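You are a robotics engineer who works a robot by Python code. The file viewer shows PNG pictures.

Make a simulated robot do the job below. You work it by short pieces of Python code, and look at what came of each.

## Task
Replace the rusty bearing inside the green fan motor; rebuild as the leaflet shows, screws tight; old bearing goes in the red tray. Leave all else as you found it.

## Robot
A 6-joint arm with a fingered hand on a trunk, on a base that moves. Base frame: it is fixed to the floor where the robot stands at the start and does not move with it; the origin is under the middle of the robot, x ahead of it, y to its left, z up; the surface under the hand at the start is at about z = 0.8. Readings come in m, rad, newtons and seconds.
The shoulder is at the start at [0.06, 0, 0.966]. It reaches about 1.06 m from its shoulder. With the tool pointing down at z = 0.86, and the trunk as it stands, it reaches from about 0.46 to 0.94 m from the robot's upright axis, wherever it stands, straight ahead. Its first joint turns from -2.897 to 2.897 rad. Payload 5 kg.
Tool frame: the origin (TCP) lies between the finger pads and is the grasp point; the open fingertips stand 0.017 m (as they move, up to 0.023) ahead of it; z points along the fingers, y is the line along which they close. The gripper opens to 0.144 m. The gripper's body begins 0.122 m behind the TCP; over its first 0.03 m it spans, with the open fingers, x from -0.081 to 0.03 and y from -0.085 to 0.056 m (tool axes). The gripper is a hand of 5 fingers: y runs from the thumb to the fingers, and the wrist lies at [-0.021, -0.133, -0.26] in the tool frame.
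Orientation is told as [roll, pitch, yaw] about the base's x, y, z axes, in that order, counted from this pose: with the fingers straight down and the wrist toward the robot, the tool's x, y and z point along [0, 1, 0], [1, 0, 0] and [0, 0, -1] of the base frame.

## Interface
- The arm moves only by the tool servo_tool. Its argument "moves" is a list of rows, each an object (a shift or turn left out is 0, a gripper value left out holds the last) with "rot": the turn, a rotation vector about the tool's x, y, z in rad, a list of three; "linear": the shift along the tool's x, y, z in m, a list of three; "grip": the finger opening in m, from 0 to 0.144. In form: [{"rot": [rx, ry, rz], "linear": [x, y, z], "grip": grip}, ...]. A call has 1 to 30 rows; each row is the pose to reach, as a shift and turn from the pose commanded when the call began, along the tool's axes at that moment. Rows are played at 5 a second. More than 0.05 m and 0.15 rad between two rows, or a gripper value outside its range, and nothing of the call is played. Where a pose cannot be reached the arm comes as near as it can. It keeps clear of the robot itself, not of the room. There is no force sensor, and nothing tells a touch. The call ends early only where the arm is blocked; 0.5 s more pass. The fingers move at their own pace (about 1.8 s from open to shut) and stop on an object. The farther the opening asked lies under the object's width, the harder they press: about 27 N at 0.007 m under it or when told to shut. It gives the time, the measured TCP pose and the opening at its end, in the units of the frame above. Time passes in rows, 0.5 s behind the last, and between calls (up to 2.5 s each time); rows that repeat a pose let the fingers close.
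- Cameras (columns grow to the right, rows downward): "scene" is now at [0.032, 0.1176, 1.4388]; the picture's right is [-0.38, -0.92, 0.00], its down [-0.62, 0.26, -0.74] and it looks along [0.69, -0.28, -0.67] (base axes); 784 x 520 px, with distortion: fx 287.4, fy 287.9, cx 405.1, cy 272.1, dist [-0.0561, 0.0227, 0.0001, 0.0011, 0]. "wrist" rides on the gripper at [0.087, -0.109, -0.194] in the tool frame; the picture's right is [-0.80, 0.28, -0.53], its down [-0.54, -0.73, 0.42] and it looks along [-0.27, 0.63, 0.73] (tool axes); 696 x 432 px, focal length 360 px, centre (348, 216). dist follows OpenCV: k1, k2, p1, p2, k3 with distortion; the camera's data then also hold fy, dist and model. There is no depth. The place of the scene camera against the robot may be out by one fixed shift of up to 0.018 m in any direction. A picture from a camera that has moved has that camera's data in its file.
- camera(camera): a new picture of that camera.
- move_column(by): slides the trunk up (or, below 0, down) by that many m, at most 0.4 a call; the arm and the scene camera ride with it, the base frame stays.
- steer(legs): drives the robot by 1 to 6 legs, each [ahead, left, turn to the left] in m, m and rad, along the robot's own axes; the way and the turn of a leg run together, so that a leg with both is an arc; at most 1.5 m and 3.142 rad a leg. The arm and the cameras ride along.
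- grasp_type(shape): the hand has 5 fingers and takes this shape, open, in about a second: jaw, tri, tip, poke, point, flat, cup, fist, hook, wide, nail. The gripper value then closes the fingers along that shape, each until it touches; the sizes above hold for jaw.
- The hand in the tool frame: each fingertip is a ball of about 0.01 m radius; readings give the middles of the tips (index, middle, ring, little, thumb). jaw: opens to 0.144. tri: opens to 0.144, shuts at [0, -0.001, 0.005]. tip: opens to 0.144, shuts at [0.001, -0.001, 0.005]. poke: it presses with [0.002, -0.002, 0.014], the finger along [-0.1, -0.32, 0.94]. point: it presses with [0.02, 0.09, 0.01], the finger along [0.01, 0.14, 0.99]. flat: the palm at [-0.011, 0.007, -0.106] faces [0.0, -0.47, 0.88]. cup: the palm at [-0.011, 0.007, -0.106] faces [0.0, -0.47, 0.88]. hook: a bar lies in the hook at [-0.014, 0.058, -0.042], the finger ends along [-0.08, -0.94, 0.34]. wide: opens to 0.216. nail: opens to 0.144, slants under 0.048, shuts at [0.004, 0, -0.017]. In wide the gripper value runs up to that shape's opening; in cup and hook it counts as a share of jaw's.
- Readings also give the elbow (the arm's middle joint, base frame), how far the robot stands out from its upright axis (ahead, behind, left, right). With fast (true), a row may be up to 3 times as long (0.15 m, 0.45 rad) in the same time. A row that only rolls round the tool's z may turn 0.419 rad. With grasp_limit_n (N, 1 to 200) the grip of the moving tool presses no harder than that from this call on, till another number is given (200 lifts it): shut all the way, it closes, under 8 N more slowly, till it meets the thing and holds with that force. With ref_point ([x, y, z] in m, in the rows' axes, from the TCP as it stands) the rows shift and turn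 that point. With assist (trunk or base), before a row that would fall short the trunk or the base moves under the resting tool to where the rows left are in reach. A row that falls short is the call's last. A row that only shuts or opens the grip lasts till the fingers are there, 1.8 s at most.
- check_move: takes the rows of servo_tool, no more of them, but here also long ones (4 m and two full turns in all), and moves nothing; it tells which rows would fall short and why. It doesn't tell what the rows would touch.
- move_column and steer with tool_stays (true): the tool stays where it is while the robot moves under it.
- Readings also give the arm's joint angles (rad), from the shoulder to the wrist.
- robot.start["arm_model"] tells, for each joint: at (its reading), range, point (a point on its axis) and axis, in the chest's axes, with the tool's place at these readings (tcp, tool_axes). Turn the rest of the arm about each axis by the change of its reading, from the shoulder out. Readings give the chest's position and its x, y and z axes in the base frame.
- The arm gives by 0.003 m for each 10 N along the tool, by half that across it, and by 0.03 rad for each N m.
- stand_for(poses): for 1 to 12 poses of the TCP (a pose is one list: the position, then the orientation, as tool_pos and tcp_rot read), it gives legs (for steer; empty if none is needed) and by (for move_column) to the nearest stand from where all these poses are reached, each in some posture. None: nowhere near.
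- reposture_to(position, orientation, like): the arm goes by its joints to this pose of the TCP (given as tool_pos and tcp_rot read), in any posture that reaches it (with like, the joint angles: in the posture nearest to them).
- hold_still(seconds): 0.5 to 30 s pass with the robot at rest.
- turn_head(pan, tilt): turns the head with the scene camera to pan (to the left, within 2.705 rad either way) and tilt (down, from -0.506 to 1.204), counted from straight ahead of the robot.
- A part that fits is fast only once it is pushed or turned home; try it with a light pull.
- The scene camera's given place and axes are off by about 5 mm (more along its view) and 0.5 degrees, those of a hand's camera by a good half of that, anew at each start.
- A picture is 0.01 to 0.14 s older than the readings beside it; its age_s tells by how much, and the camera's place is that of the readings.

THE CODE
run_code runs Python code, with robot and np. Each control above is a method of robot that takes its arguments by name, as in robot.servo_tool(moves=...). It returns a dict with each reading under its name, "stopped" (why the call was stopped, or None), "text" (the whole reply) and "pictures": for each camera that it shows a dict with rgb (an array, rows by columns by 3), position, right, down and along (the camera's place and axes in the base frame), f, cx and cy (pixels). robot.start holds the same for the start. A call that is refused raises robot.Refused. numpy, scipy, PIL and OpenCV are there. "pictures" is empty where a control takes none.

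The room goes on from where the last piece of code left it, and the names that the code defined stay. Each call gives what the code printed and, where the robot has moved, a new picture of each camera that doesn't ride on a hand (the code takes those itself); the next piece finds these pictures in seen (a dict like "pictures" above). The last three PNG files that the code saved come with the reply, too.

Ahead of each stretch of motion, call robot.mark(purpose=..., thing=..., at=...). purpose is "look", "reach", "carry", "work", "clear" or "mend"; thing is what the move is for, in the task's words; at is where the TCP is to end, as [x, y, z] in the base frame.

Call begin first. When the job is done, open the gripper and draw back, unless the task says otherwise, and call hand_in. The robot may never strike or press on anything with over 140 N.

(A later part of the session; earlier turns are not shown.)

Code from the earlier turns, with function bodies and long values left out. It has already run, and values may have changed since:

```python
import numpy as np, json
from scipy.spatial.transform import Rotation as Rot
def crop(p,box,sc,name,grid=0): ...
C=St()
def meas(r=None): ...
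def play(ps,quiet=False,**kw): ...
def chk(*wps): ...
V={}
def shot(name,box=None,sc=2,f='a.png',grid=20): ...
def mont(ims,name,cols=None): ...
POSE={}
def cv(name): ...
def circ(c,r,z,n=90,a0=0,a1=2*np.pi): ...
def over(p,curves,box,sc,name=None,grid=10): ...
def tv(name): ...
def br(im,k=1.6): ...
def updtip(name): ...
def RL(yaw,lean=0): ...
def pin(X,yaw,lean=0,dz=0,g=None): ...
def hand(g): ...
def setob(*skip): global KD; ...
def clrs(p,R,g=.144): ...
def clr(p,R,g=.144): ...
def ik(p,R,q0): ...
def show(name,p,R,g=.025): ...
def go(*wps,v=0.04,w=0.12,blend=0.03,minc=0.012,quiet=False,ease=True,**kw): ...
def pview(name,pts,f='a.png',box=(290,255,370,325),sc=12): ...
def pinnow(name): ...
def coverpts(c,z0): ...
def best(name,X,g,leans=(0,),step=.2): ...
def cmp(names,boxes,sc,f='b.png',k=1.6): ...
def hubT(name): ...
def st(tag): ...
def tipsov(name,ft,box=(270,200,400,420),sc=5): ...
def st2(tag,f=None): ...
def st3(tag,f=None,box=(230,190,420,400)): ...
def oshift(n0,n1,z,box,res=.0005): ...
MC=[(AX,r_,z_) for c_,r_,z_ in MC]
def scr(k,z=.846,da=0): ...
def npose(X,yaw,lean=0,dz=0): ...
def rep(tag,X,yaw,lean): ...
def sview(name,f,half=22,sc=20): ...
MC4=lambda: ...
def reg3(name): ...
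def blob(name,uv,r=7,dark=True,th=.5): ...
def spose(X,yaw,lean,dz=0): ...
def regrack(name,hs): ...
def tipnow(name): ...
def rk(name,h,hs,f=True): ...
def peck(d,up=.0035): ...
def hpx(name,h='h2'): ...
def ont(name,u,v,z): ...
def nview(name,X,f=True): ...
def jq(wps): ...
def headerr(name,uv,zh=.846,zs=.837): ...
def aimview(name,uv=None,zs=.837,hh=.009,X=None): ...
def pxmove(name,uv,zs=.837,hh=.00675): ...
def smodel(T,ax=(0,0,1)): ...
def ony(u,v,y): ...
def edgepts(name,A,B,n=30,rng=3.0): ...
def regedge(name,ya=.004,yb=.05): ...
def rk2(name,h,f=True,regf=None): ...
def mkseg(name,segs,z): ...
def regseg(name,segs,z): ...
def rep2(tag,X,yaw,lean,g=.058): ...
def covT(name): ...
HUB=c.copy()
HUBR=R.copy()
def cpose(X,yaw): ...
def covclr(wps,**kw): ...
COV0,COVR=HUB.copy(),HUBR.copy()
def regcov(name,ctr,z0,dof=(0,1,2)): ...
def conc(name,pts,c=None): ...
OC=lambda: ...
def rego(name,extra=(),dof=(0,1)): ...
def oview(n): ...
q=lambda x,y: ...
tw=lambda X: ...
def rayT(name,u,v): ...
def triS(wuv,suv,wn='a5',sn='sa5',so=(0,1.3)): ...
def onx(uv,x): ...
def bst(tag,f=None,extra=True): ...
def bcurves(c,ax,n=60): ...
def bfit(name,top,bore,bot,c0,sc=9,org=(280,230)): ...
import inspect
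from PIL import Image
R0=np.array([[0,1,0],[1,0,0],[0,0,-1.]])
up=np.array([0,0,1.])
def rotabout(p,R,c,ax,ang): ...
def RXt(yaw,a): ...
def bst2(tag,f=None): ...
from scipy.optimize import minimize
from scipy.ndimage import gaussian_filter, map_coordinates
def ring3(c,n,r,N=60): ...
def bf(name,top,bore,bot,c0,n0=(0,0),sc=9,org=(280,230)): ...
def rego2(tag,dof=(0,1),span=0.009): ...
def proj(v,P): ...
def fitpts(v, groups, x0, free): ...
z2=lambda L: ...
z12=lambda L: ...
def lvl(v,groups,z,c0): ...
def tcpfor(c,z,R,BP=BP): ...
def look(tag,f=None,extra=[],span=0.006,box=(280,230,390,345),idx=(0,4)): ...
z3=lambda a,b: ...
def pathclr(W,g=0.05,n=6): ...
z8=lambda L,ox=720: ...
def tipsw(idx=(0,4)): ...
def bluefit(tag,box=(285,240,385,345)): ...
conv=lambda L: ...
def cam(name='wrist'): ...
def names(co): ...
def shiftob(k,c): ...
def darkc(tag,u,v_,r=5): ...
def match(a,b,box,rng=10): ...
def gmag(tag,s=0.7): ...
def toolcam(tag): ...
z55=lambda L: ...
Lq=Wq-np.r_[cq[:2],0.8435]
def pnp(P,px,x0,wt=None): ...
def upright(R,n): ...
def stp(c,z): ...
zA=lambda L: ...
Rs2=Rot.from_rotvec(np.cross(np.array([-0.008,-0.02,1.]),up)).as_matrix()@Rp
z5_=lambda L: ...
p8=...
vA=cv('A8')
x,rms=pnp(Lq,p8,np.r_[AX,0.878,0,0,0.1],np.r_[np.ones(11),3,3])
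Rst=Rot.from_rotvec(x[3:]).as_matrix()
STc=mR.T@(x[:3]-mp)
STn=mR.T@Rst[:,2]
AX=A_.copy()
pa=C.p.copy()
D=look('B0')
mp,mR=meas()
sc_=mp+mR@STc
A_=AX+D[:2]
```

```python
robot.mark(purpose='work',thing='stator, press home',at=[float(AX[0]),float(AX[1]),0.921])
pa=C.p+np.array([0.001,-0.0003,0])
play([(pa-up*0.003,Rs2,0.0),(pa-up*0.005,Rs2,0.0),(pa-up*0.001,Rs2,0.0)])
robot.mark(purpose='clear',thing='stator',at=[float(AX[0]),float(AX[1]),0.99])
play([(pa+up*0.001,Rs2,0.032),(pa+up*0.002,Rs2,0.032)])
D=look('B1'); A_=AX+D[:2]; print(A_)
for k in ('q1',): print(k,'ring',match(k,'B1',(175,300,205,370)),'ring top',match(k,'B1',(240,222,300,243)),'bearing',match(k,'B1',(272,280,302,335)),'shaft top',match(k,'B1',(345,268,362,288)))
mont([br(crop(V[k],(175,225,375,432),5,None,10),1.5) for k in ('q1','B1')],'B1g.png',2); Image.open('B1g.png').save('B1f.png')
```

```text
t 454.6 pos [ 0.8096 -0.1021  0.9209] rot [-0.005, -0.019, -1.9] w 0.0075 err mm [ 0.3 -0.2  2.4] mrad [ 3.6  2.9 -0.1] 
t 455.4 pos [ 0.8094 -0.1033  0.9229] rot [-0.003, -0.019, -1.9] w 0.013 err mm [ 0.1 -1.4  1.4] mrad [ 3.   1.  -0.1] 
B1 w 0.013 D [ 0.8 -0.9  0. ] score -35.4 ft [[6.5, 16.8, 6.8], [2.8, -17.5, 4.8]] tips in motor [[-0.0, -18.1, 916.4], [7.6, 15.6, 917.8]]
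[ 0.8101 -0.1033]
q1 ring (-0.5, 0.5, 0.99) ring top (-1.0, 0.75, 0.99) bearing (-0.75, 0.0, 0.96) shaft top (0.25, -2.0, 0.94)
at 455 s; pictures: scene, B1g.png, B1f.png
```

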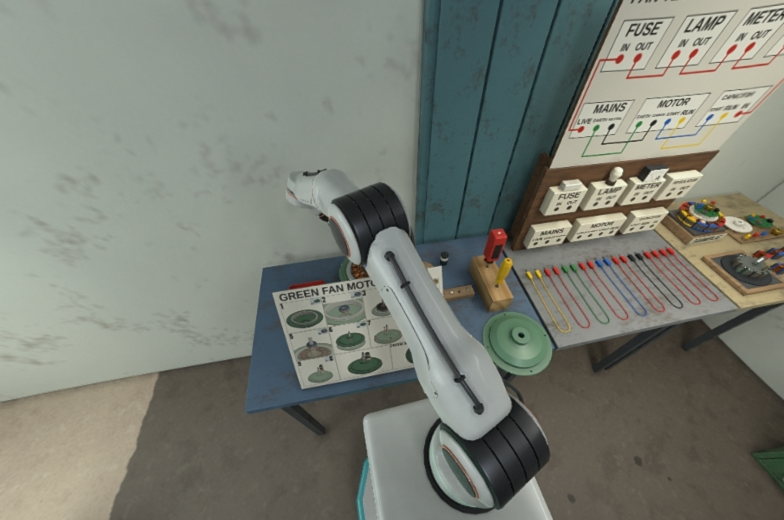

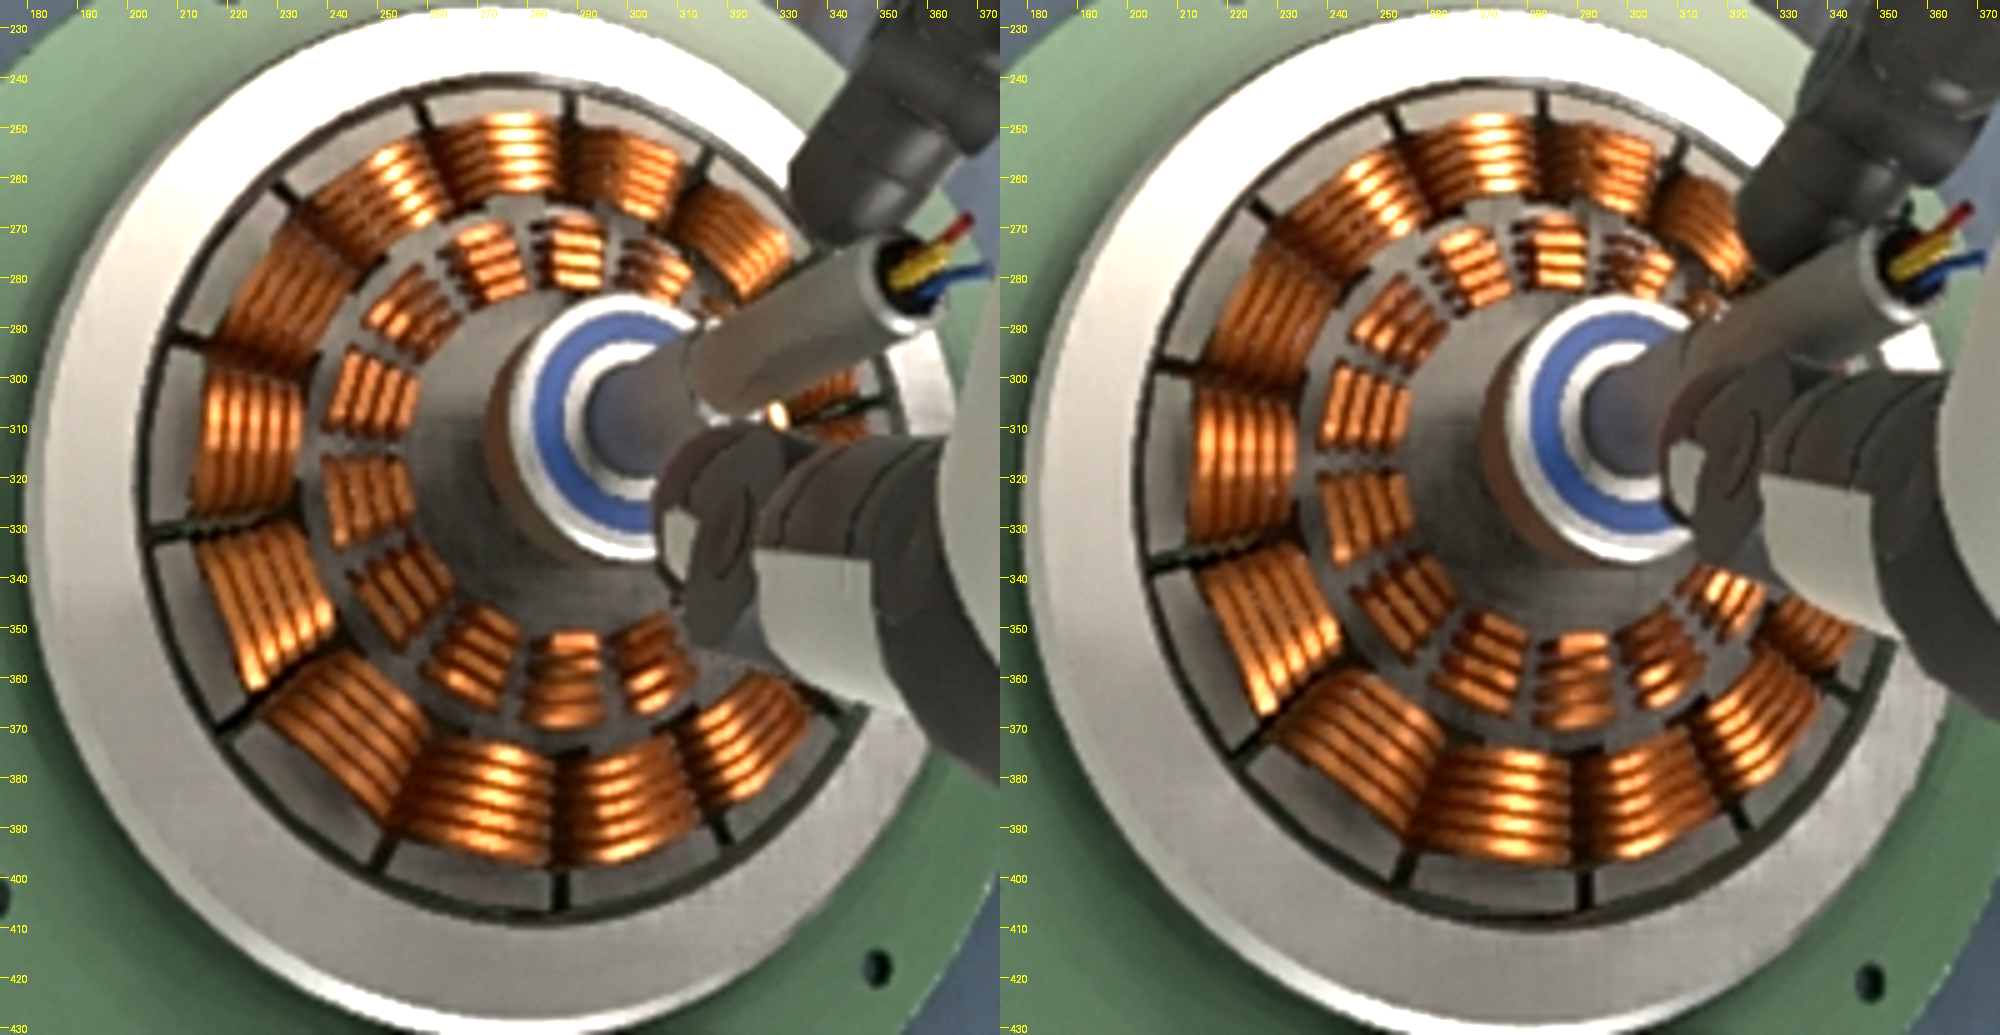

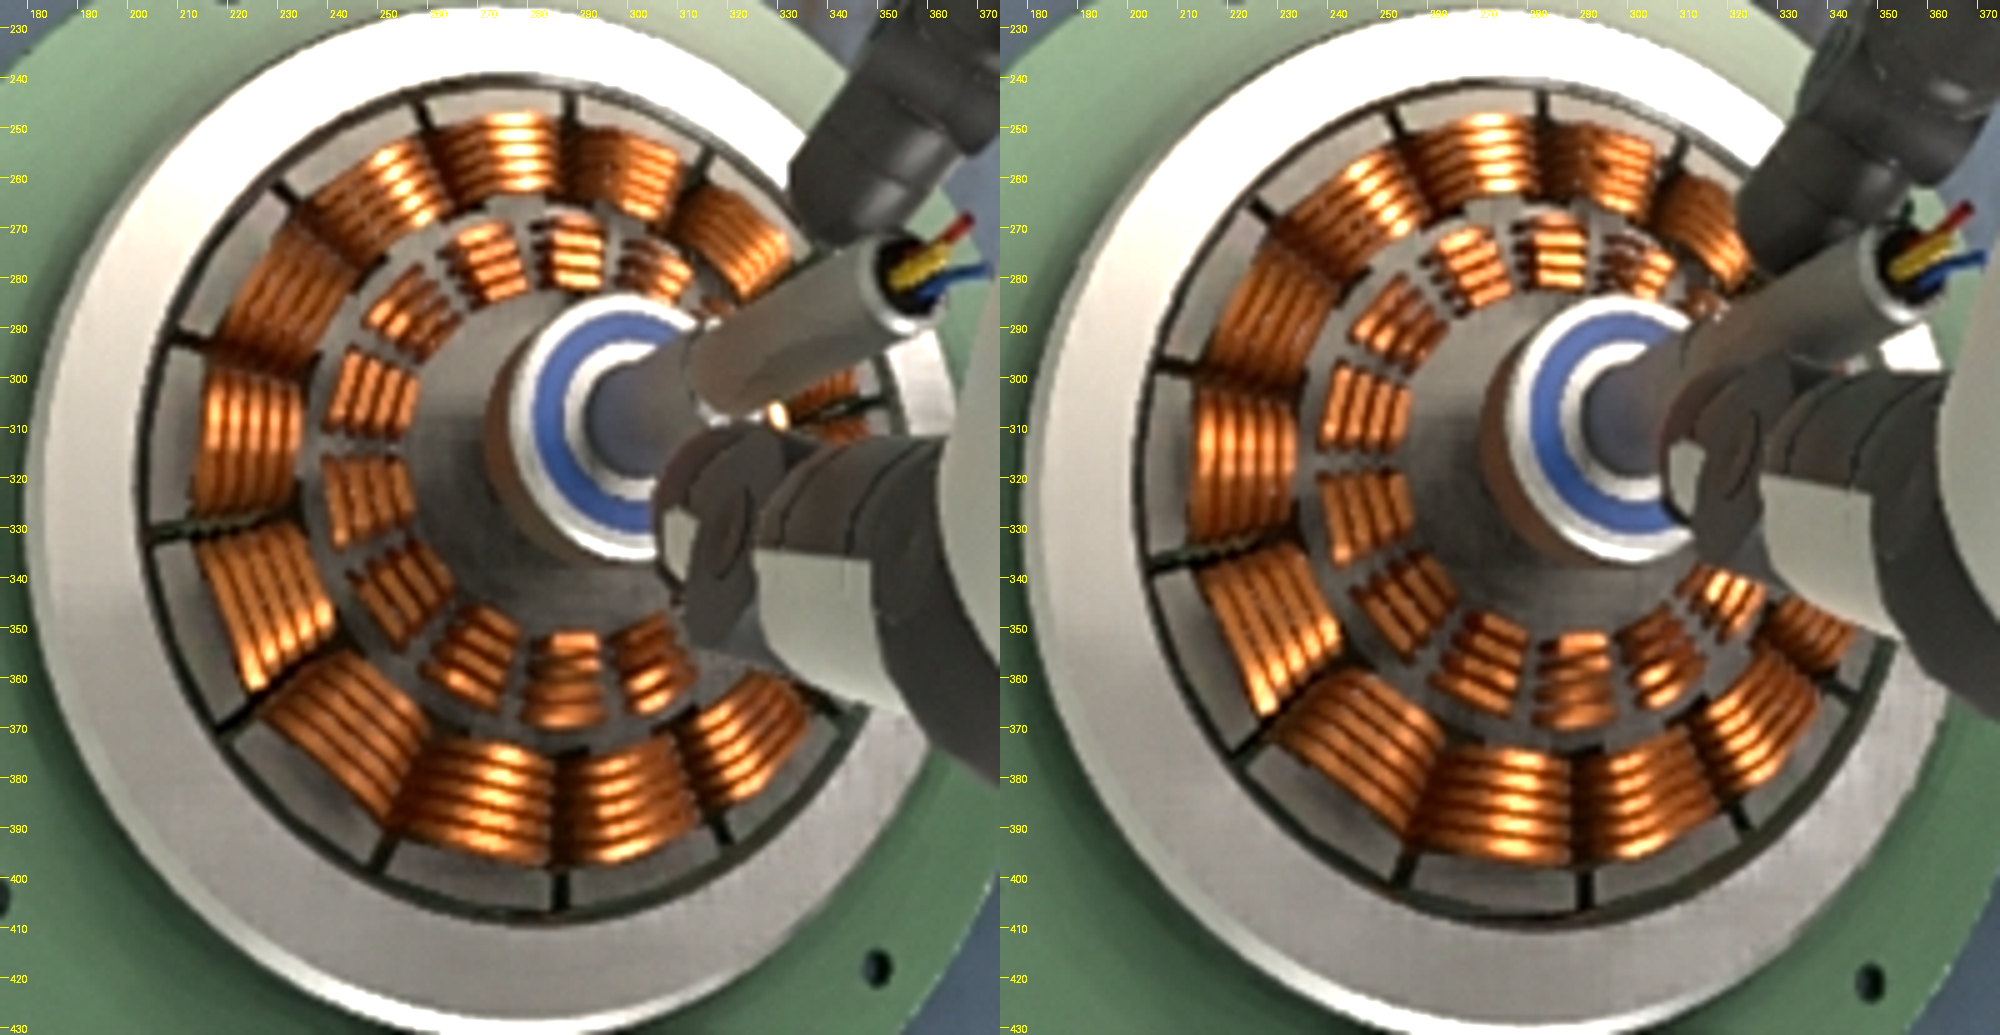

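```python
AX=A_.copy()
for k in ['o0','o1','o2','o3','o4','o5','o6','o7','o8','o9','o10','o11']:
    v_=V[k]; print(k,v_['cp'].round(4),Rot.from_matrix(v_['cR']@R0.T).as_euler('xyz').round(3),np.round(v_['mp'],4),v_['w'])
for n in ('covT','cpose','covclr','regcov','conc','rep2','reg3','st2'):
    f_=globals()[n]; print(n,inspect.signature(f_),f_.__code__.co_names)
print('HUB',HUB,'HUBR',HUBR.round(3),'COV0',COV0,'COVR',COVR.round(3))
print([(np.round(m[0],4),m[1],m[2]) for m in MC])
mont([br(crop(V[k],(150,100,450,432),2.2,None,0),1.3) for k in ('o0','o3','o4','o6','o8','o9','o10','o11')],'oo.png',4); Image.open('oo.png').save('oo2.png')
```

```text
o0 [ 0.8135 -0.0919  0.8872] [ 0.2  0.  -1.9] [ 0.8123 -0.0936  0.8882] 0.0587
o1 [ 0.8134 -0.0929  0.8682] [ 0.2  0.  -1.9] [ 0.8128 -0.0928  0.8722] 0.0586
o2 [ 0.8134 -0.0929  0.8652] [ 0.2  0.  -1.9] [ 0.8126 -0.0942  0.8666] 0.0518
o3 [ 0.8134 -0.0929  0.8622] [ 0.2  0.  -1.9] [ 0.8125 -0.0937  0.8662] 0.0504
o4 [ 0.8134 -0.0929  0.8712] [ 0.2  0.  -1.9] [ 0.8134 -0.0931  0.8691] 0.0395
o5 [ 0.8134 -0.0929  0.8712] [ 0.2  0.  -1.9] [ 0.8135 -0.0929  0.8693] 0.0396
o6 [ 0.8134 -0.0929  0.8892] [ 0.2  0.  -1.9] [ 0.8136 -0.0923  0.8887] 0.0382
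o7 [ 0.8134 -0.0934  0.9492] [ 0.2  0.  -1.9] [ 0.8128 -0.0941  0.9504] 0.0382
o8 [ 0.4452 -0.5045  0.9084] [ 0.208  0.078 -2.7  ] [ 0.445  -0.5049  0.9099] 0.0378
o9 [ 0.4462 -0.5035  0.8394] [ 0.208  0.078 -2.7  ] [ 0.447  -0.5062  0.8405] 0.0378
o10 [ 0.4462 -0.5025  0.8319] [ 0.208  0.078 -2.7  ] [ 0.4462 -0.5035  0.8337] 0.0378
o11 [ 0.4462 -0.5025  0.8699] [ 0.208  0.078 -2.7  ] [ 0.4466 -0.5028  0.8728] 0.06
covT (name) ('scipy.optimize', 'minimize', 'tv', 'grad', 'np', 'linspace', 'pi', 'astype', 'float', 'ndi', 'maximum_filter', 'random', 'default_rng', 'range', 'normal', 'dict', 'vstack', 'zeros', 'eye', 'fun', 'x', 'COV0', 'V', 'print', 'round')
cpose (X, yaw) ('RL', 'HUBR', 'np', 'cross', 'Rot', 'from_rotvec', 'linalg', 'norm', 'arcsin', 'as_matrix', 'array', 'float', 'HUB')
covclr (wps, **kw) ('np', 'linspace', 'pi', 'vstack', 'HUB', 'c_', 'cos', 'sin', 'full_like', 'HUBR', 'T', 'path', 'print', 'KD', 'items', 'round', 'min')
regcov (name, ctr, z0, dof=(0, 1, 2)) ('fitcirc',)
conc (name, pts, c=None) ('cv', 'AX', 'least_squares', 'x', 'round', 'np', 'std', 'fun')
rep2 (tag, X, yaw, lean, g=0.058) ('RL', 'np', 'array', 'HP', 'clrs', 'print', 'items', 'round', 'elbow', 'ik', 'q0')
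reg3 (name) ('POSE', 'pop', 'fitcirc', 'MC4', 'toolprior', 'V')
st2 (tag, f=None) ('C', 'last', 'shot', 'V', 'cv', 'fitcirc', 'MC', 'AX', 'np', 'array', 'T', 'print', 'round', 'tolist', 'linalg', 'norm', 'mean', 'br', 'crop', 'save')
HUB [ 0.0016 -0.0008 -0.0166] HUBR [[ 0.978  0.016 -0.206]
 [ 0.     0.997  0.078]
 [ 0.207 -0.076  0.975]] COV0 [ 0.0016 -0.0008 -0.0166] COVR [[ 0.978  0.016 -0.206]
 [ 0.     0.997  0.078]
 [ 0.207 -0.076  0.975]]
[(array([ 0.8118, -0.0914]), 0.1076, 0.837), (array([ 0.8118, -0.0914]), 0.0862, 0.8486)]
at 455 s; pictures: none, as the robot has not moved
```

View /workdir/runs/start0/oo2.png

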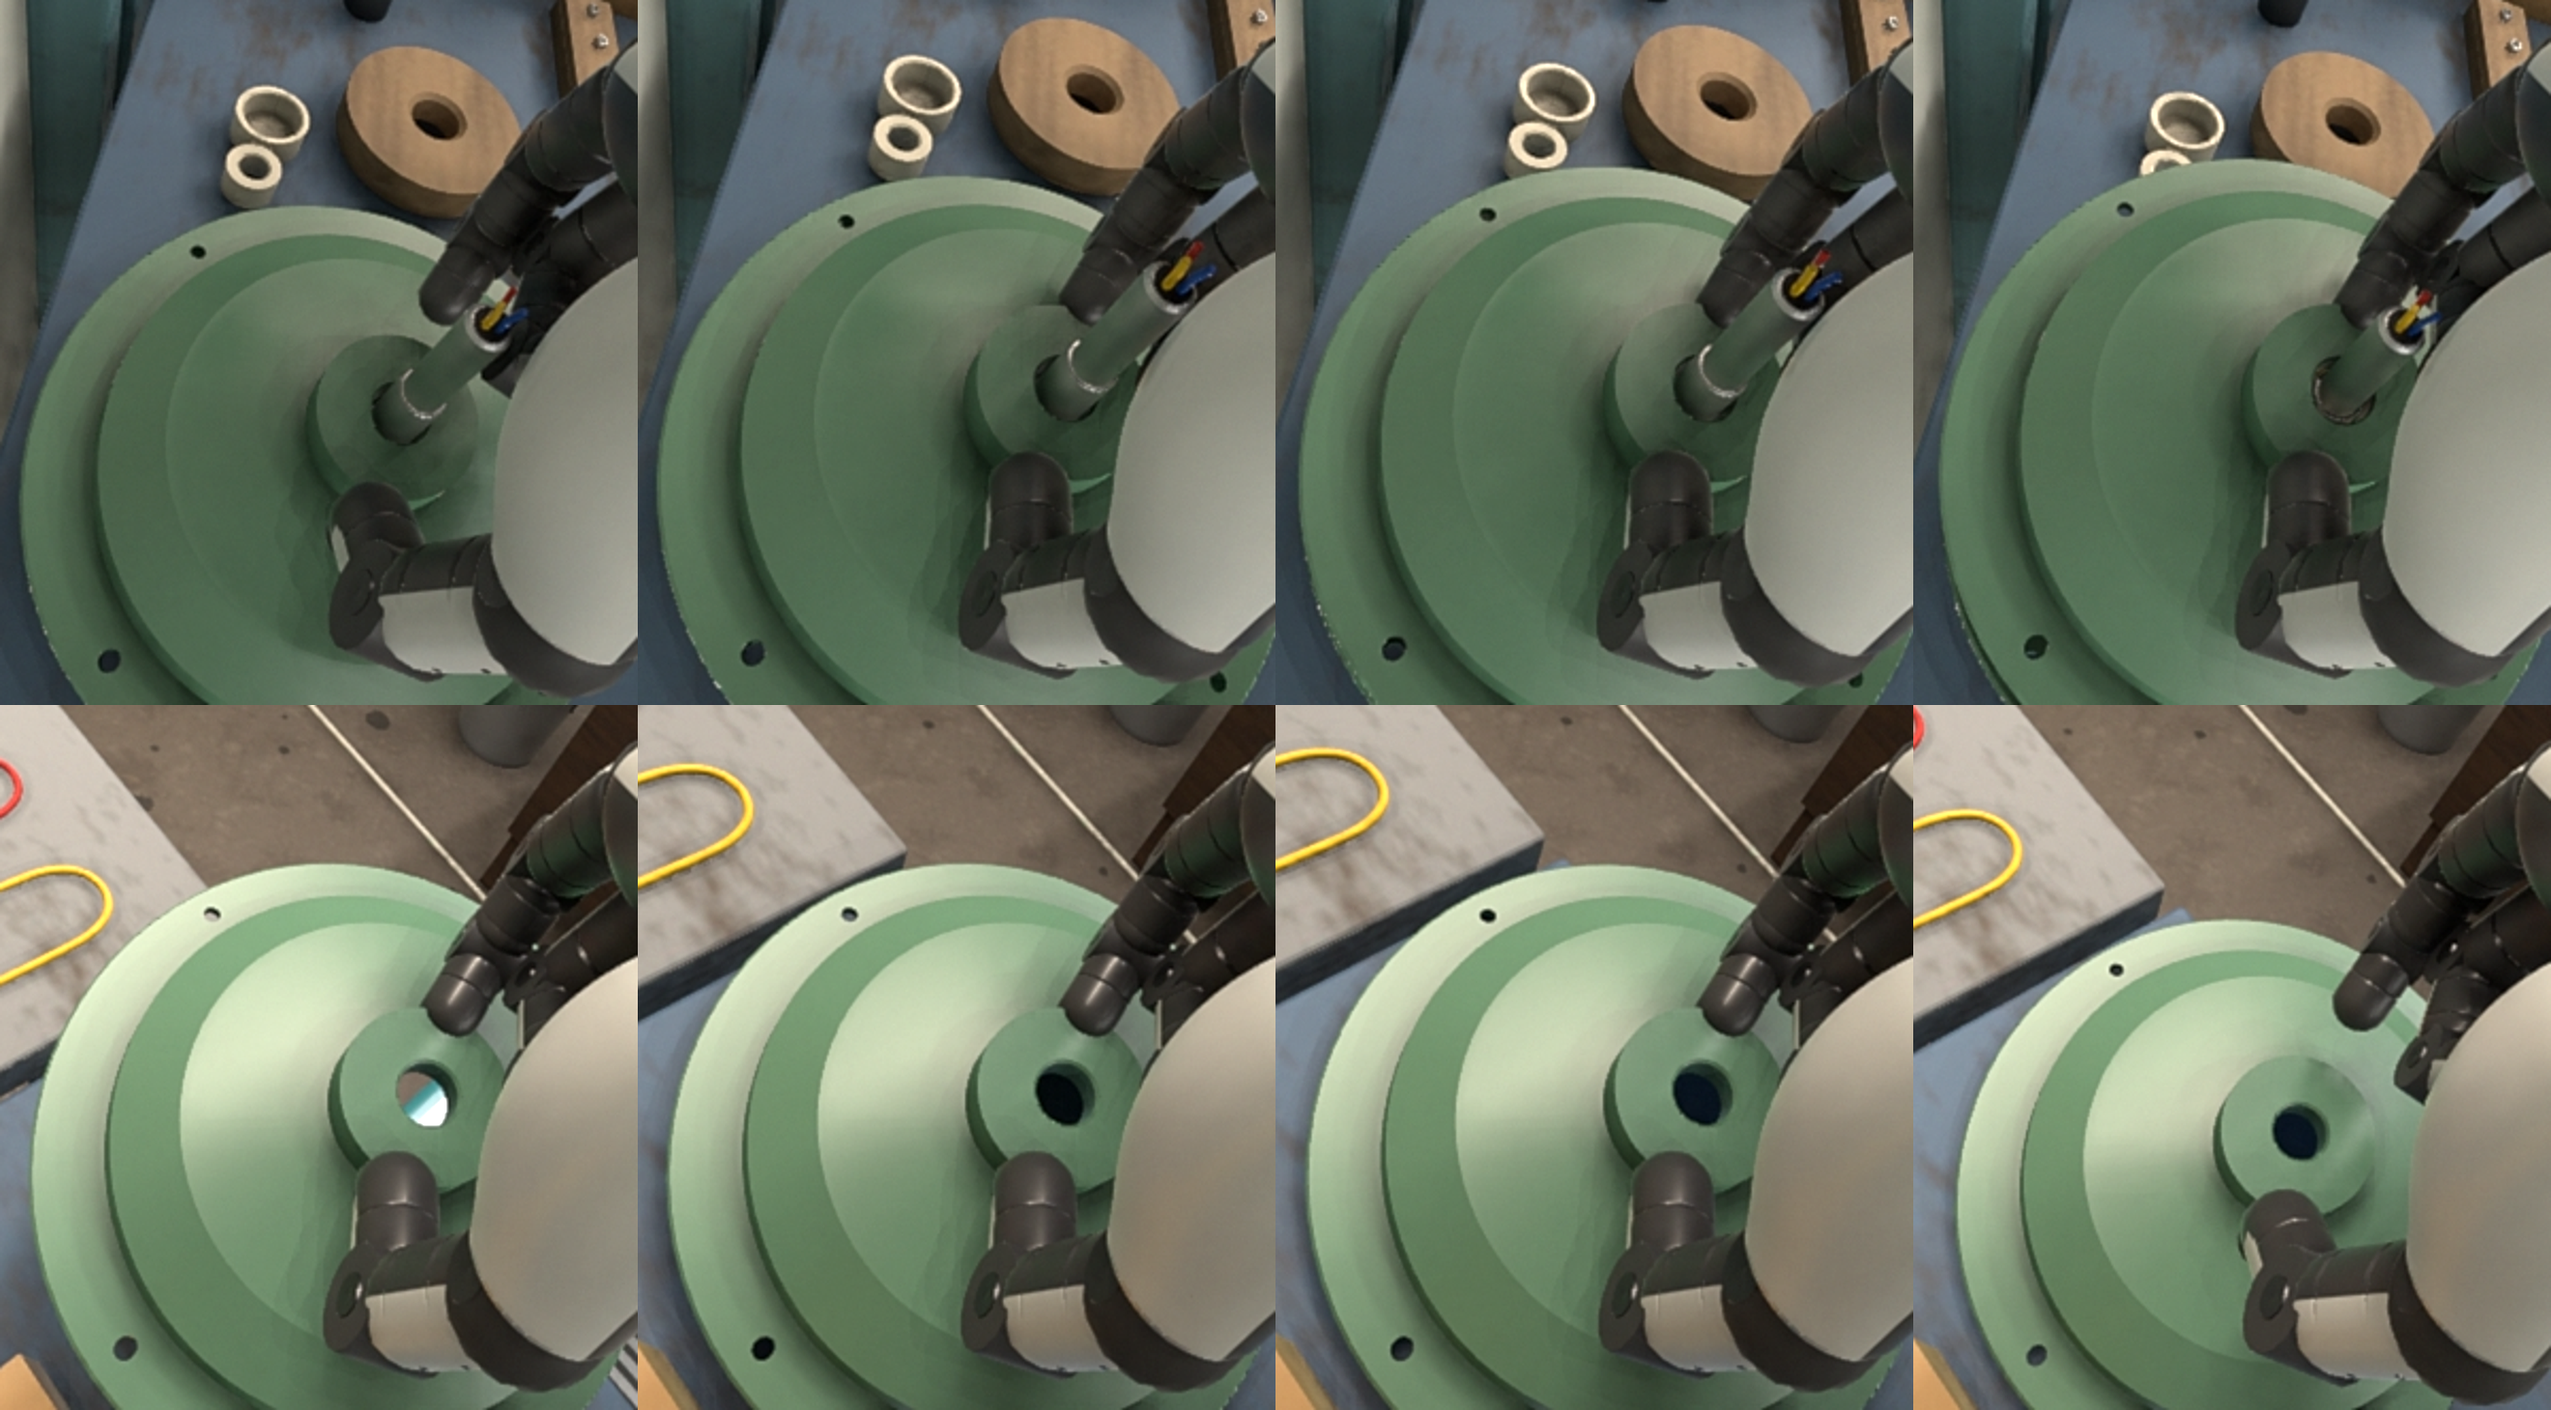

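```python
shiftob('rotor',AX); shiftob('shaft',AX)
setob('stator')
Rk=RL(-2.7,-0.2)
PK=np.array([0.4437,-0.5013])
def hubtcp(c,z,R): return np.r_[c,z]-R@np.array([0.0,-0.0009,-0.009])
print(hubtcp(np.array([0.8118,-0.0914]),0.8804-0.0034,RL(-1.9,-0.2)))
Cs=(C.p.copy(),C.R.copy()); C.p=np.r_[AX,0.995]
W1=[(np.array([0.76,-0.29,1.04]),RL(-2.1,-0.1),0.04),(np.array([0.62,-0.40,1.07]),RL(-2.5,-0.15),0.04),(np.array([0.46,-0.49,1.02]),Rk,0.059),(hubtcp(PK,0.93,Rk),Rk,0.059),(hubtcp(PK,0.865,Rk),Rk,0.059)]
pathclr(W1,0.1); C.p=Cs[0]
chk((np.r_[AX,0.995],C.R,0.032),*W1)
```

```text
[ 0.8132 -0.0928  0.8682]
block (0.044, [0.444, -0.503, 0.856])
wall (0.025, [0.802, -0.134, 1.002])
shaft (0.041, [0.802, -0.134, 1.002])
coverP (0.014, [0.444, -0.503, 0.856])
clear 0.002 every row is in reach
fingertips at the last pose, as now bent (base frame): [[0.422, -0.517, 0.852], [0.436, -0.478, 0.928], [0.43, -0.452, 0.934], [0.421, -0.436, 0.94], [0.469, -0.494, 0.853]]
at 456 s; pictures: scene
```

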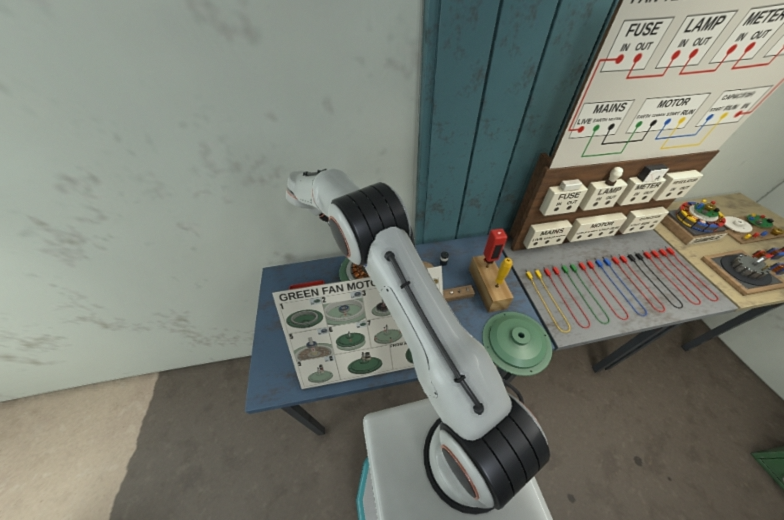

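```python
play([(C.p+up*d,Rs2,0.032) for d in (0.004,0.015,0.033,0.052,0.066,0.074)])
D=look('B2'); print(AX+D[:2])
robot.mark(purpose='reach',thing='top cover',at=[float(PK[0]),float(PK[1]),0.835])
C.last=robot.grasp_type(shape='nail'); C.g=0.144
go(*W1,v=0.04,w=0.12,minc=0.005)
shot('B3',f=None); tipsw()
print(regcov('B3',PK,0.7993+0.005))
br(Image.fromarray(V['B3']['rgb']).resize((1392,864),Image.LANCZOS),1.1).save('B3f.png')
```

```text
t 457.4 pos [ 0.8097 -0.1033  0.9962] rot [-0.004, -0.017, -1.899] w 0.0296 err mm [ 0.4 -1.4  0.7] mrad [5.2 1.3 0.9] 
B2 w 0.0296 D [-0.   1.2  0. ] score -36.5 ft [[-0.2, 26.1, 6.1], [1.2, -28.5, 5.3]] tips in motor [[-9.0, -25.9, 990.5], [9.9, 25.4, 990.4]]
[ 0.81   -0.1022]
Traceback (most recent call last):
  File "code287", line 5, in <module>
    go(*W1,v=0.04,w=0.12,minc=0.005)
    ~~^^^^^^^^^^^^^^^^^^^^^^^^^^^^^^
  File "code63", line 4, in go
    if min(c.values())<minc: raise RuntimeError('clearance %s'%{k:round(v,3) for k,v in c.items()})
                             ^^^^^^^^^^^^^^^^^^^^^^^^^^^^^^^^^^^^^^^^^^^^^^^^^^^^^^^^^^^^^^^^^^^^^^
RuntimeError: clearance {'leaf': 0.061, 'red': 0.092, 'yel': 0.07, 'block': 0.06, 'wall': 0.023, 'shaft': 0.035, 'cap': 0.19, 'coverP': 0.002, 'rack': 0.146, 'rotor': 0.143}
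at 458 s; pictures: scene
```

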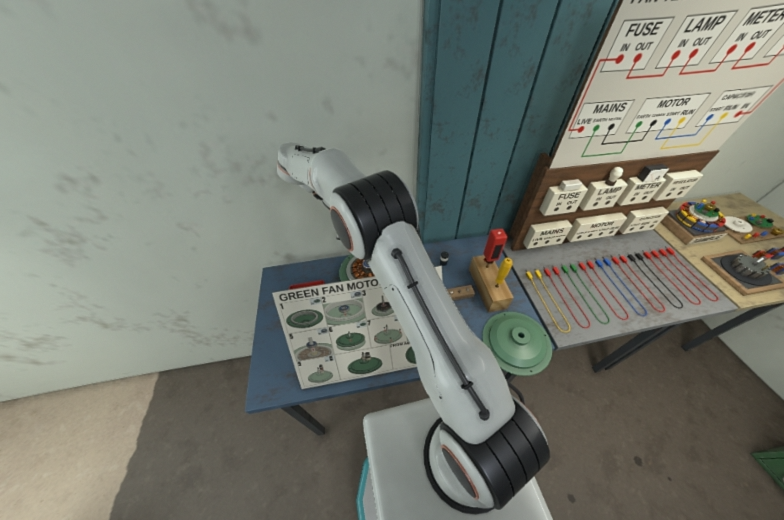

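```python
AX=AX+D[:2]*0.5
go(*W1,v=0.04,w=0.12,minc=0.0)
shot('B3',f=None); tipsw()
print(regcov('B3',PK,0.7993+0.005))
br(Image.fromarray(V['B3']['rgb']).resize((1392,864),Image.LANCZOS),1.1).save('B3f.png')
```

```text
t 465.3 pos [ 0.4432 -0.502   0.859 ] rot [0.199, -0.003, -2.699] w 0.059 err mm [-0.5  1.3  2.8] mrad [-0.4  3.1  1. ] 
tips [[407.4, -517.9, 864.8], [479.5, -483.2, 866.0]] tool [[0.2, 39.2, -5.8], [0.0, -40.8, -7.3]]
(array([ 0.0047,  0.0063, -0.008 ]), [(array([ 0.4437, -0.5013]), 0.1076, 0.7609), (array([ 0.4437, -0.5013]), 0.0862, 0.7725), (array([ 0.4437, -0.5013]), 0.068, 0.7841), (array([ 0.4437, -0.5013]), 0.0272, 0.8043)])
at 465 s; pictures: scene, B3f.png
```

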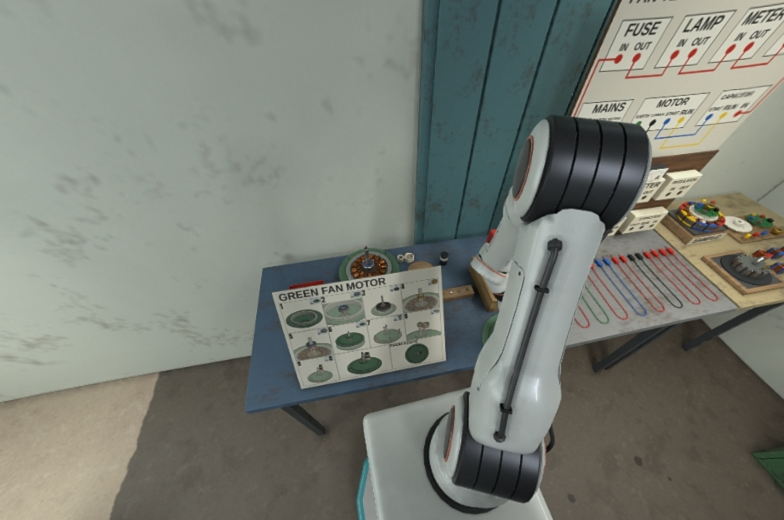

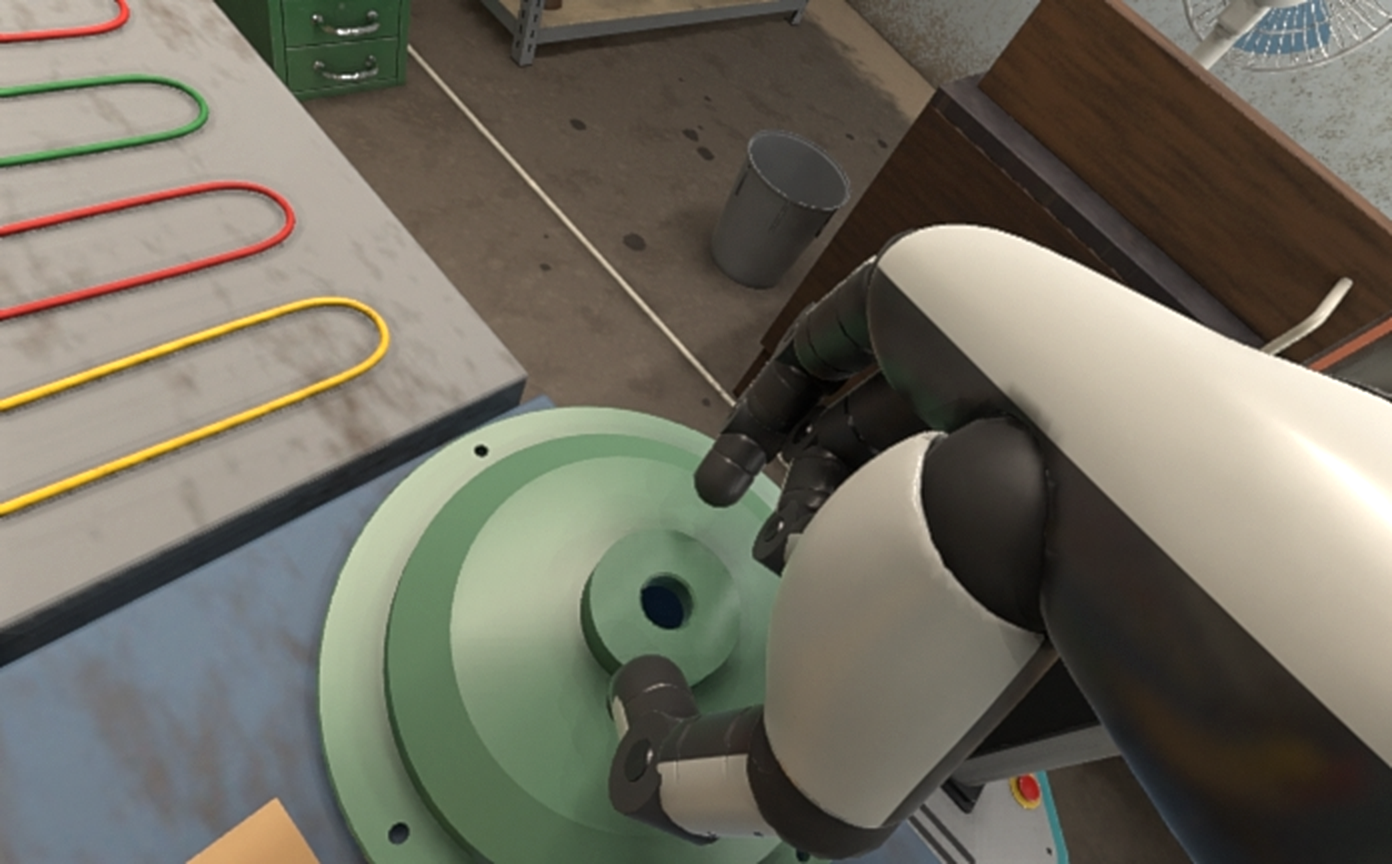

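```python
COVC=[(0.1076,-0.0434),(0.0862,-0.0318),(0.068,-0.0202),(0.0272,0.0)]
def handmask(tag):
    im=V[tag]['rgb'].astype(float); g=im[...,1]-0.5*(im[...,0]+im[...,2])
    return g
def covfit(tag,c0,n0=(0,0),dof=(0,1,2),span=0.006,cam_=None,circles=COVC,show=None,box=(150,150,420,432),sc=3.6):
    v=tv(tag) if cam_=='tool' else cv(tag); gm=np.sqrt(gmag(tag,0.8))
    t=np.linspace(0,2*np.pi,160,endpoint=False)
    Lp=np.vstack([np.c_[r*np.cos(t),r*np.sin(t),np.full_like(t,z)][::(1 if r>0.05 else 2)] for r,z in circles])
    def W(x): return Lp@Rot.from_rotvec([x[3],x[4],0]).as_matrix().T+x[:3]
    x0=np.r_[c0,n0].astype(float); P=proj(v,W(x0))
    ij=np.clip(np.round(P).astype(int),0,[695,431])
    ok=(P[:,0]>6)&(P[:,1]<424)&(P[:,1]>6)&~((P[:,0]>335)&(P[:,1]<272)&(P[:,0]-345>(230-P[:,1])*0.5-8))&(P[:,0]<368)&~((P[:,0]>298)&(P[:,1]>305))
    def sc_(x):
        P=proj(v,W(x))[ok]; return -map_coordinates(gm,[P[:,1],P[:,0]],order=1,mode='nearest').mean()
    gs=np.arange(-span,span+1e-6,0.001); best=min((sc_(x0+[a,b,0,0,0]),a,b) for a in gs for b in gs); x0=x0+[best[1],best[2],0,0,0]
    dof=list(dof); S_=np.array([1e-3]*3+[0.01]*2)[dof]
    def f(y):
        x=x0.copy(); x[dof]+=y*S_; return sc_(x)
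    y=np.zeros(len(dof))
    for it in range(3): y=minimize(f,y,method='Nelder-Mead',options=dict(initial_simplex=np.vstack([y,y+np.eye(len(dof))*(1.5 if it==0 else 0.7)]),xatol=0.02,fatol=1e-4)).x
    x=x0.copy(); x[dof]+=y*S_
    if show: br(over(v,[W(x)[ok][::2]],box,sc,None,20),1.2).save(show)
    return x,f(y)
for k,c0 in (('o0',[0.8118,-0.0914,0.8804]),('o1',[0.8118,-0.0914,0.8804]),('o3',[0.8118,-0.0914,0.8804]),('o11',[*PK,0.847]),('B3',[*PK,0.847])):
    POSE.pop(k,None)
    x,s=covfit(k,c0,show='B3s.png' if k=='B3' else None); x2,s2=covfit(k,c0,dof=(0,1))
    print(k,x[:3].round(4),round(s,2),x2[:2].round(4),round(s2,2),'in tool',(V[k]['mR'].T@(x[:3]-V[k]['mp'])*1000).round(1))
```

```text
o0 [ 0.8112 -0.0924  0.8812] -18.98 [ 0.8112 -0.0927] -18.89 in tool [-2.8 -0.8  6.6]
o1 [ 0.8111 -0.0918  0.8803] -19.6 [ 0.8111 -0.0917] -19.59 in tool [-0.3 -0.5 -8.3]
o3 [ 0.811  -0.0927  0.8809] -18.72 [ 0.8111 -0.093 ] -18.69 in tool [  1.2  -0.5 -14.7]
o11 [ 0.4438 -0.5013  0.8449] -25.28 [ 0.4442 -0.5006] -24.8 in tool [-8.3  4.  26.5]
B3 [ 0.443  -0.4999  0.8443] -25.34 [ 0.4439 -0.499 ] -24.41 in tool [-4.9 -0.7 14. ]
at 465 s; pictures: B3s.png
```

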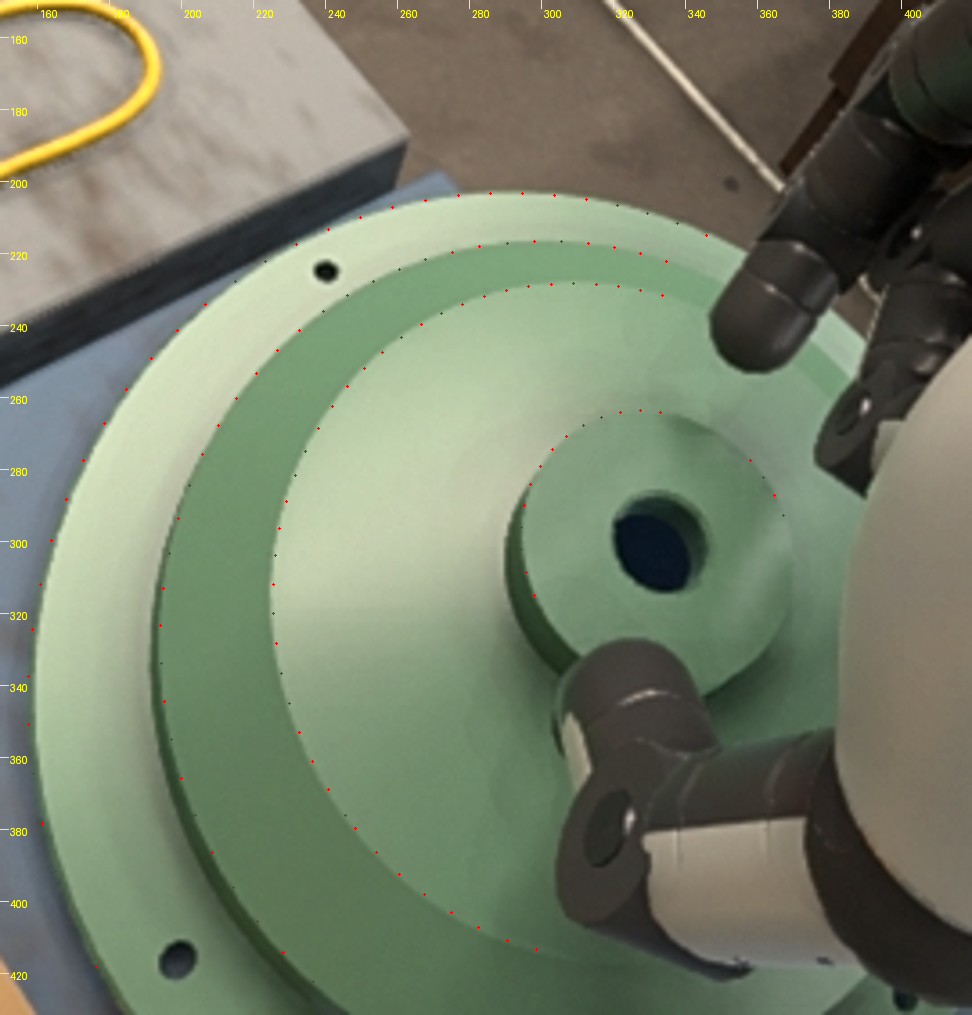

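```python
pa=C.p.copy(); pb=np.r_[pa[:2],0.8315]
play([(pb+up*d,Rk,0.059) for d in (0.018,0.010,0.003,0.0)],grasp_limit_n=20)
shot('B4',f=None); tipsw()
x,s=covfit('B4',[0.443,-0.4999,0.8443]); print(x[:3],'in tool',(V['B4']['mR'].T@(x[:3]-V['B4']['mp'])*1000).round(1))
play([(pb-up*0.0015,Rk,0.048),(pb-up*0.003,Rk,0.048),(pb-up*0.003,Rk,0.048)]); tipsw()
play([(pb-up*0.0045,Rk,0.043),(pb-up*0.006,Rk,0.043),(pb-up*0.006,Rk,0.043),(pb-up*0.006,Rk,0.043)]); tipsw()
shot('B5',f=None)
x,s=covfit('B5',[0.443,-0.4999,0.8443]); print(x[:3],'in tool',(V['B5']['mR'].T@(x[:3]-V['B5']['mp'])*1000).round(1))
mont([br(crop(V[k],(270,200,420,420),4.5,None,10),1.3) for k in ('o3','B5')],'B5g.png',2); Image.open('B5g.png').save('B5f.png')
```

```text
t 466.3 pos [ 0.4441 -0.5026  0.8373] rot [0.2, 0.002, -2.698] w 0.0586 err mm [0.4 0.7 5.8] mrad [ 0.9 -1.8  2. ] 
tips [[408.3, -518.6, 842.9], [480.1, -484.2, 845.6]] tool [[0.2, 39.2, -5.8], [0.5, -40.4, -8.3]]
[ 0.4431 -0.5015  0.8446] in tool [ 0.1  0.4 -7.4]
t 467.4 pos [ 0.4442 -0.5027  0.8307] rot [0.2, -0.001, -2.699] w 0.0509 err mm [0.5 0.6 2.2] mrad [-0.4  0.9  1. ] 
tips [[415.3, -515.4, 843.9], [474.5, -486.2, 845.0]] tool [[1.7, 31.6, -13.1], [0.9, -34.4, -14.4]]
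t 468.3 pos [ 0.4437 -0.5036  0.8291] rot [0.2, -0.001, -2.697] w 0.0498 err mm [ 0.  -0.3  3.6] mrad [-0.4  0.9  3. ] 
tips [[414.6, -516.6, 843.2], [473.7, -488.2, 845.6]] tool [[2.0, 31.9, -13.9], [2.3, -33.7, -16.4]]
[ 0.4421 -0.5022  0.8451] in tool [  1.2   0.9 -16.1]
at 468 s; pictures: scene, B5g.png, B5f.png
```

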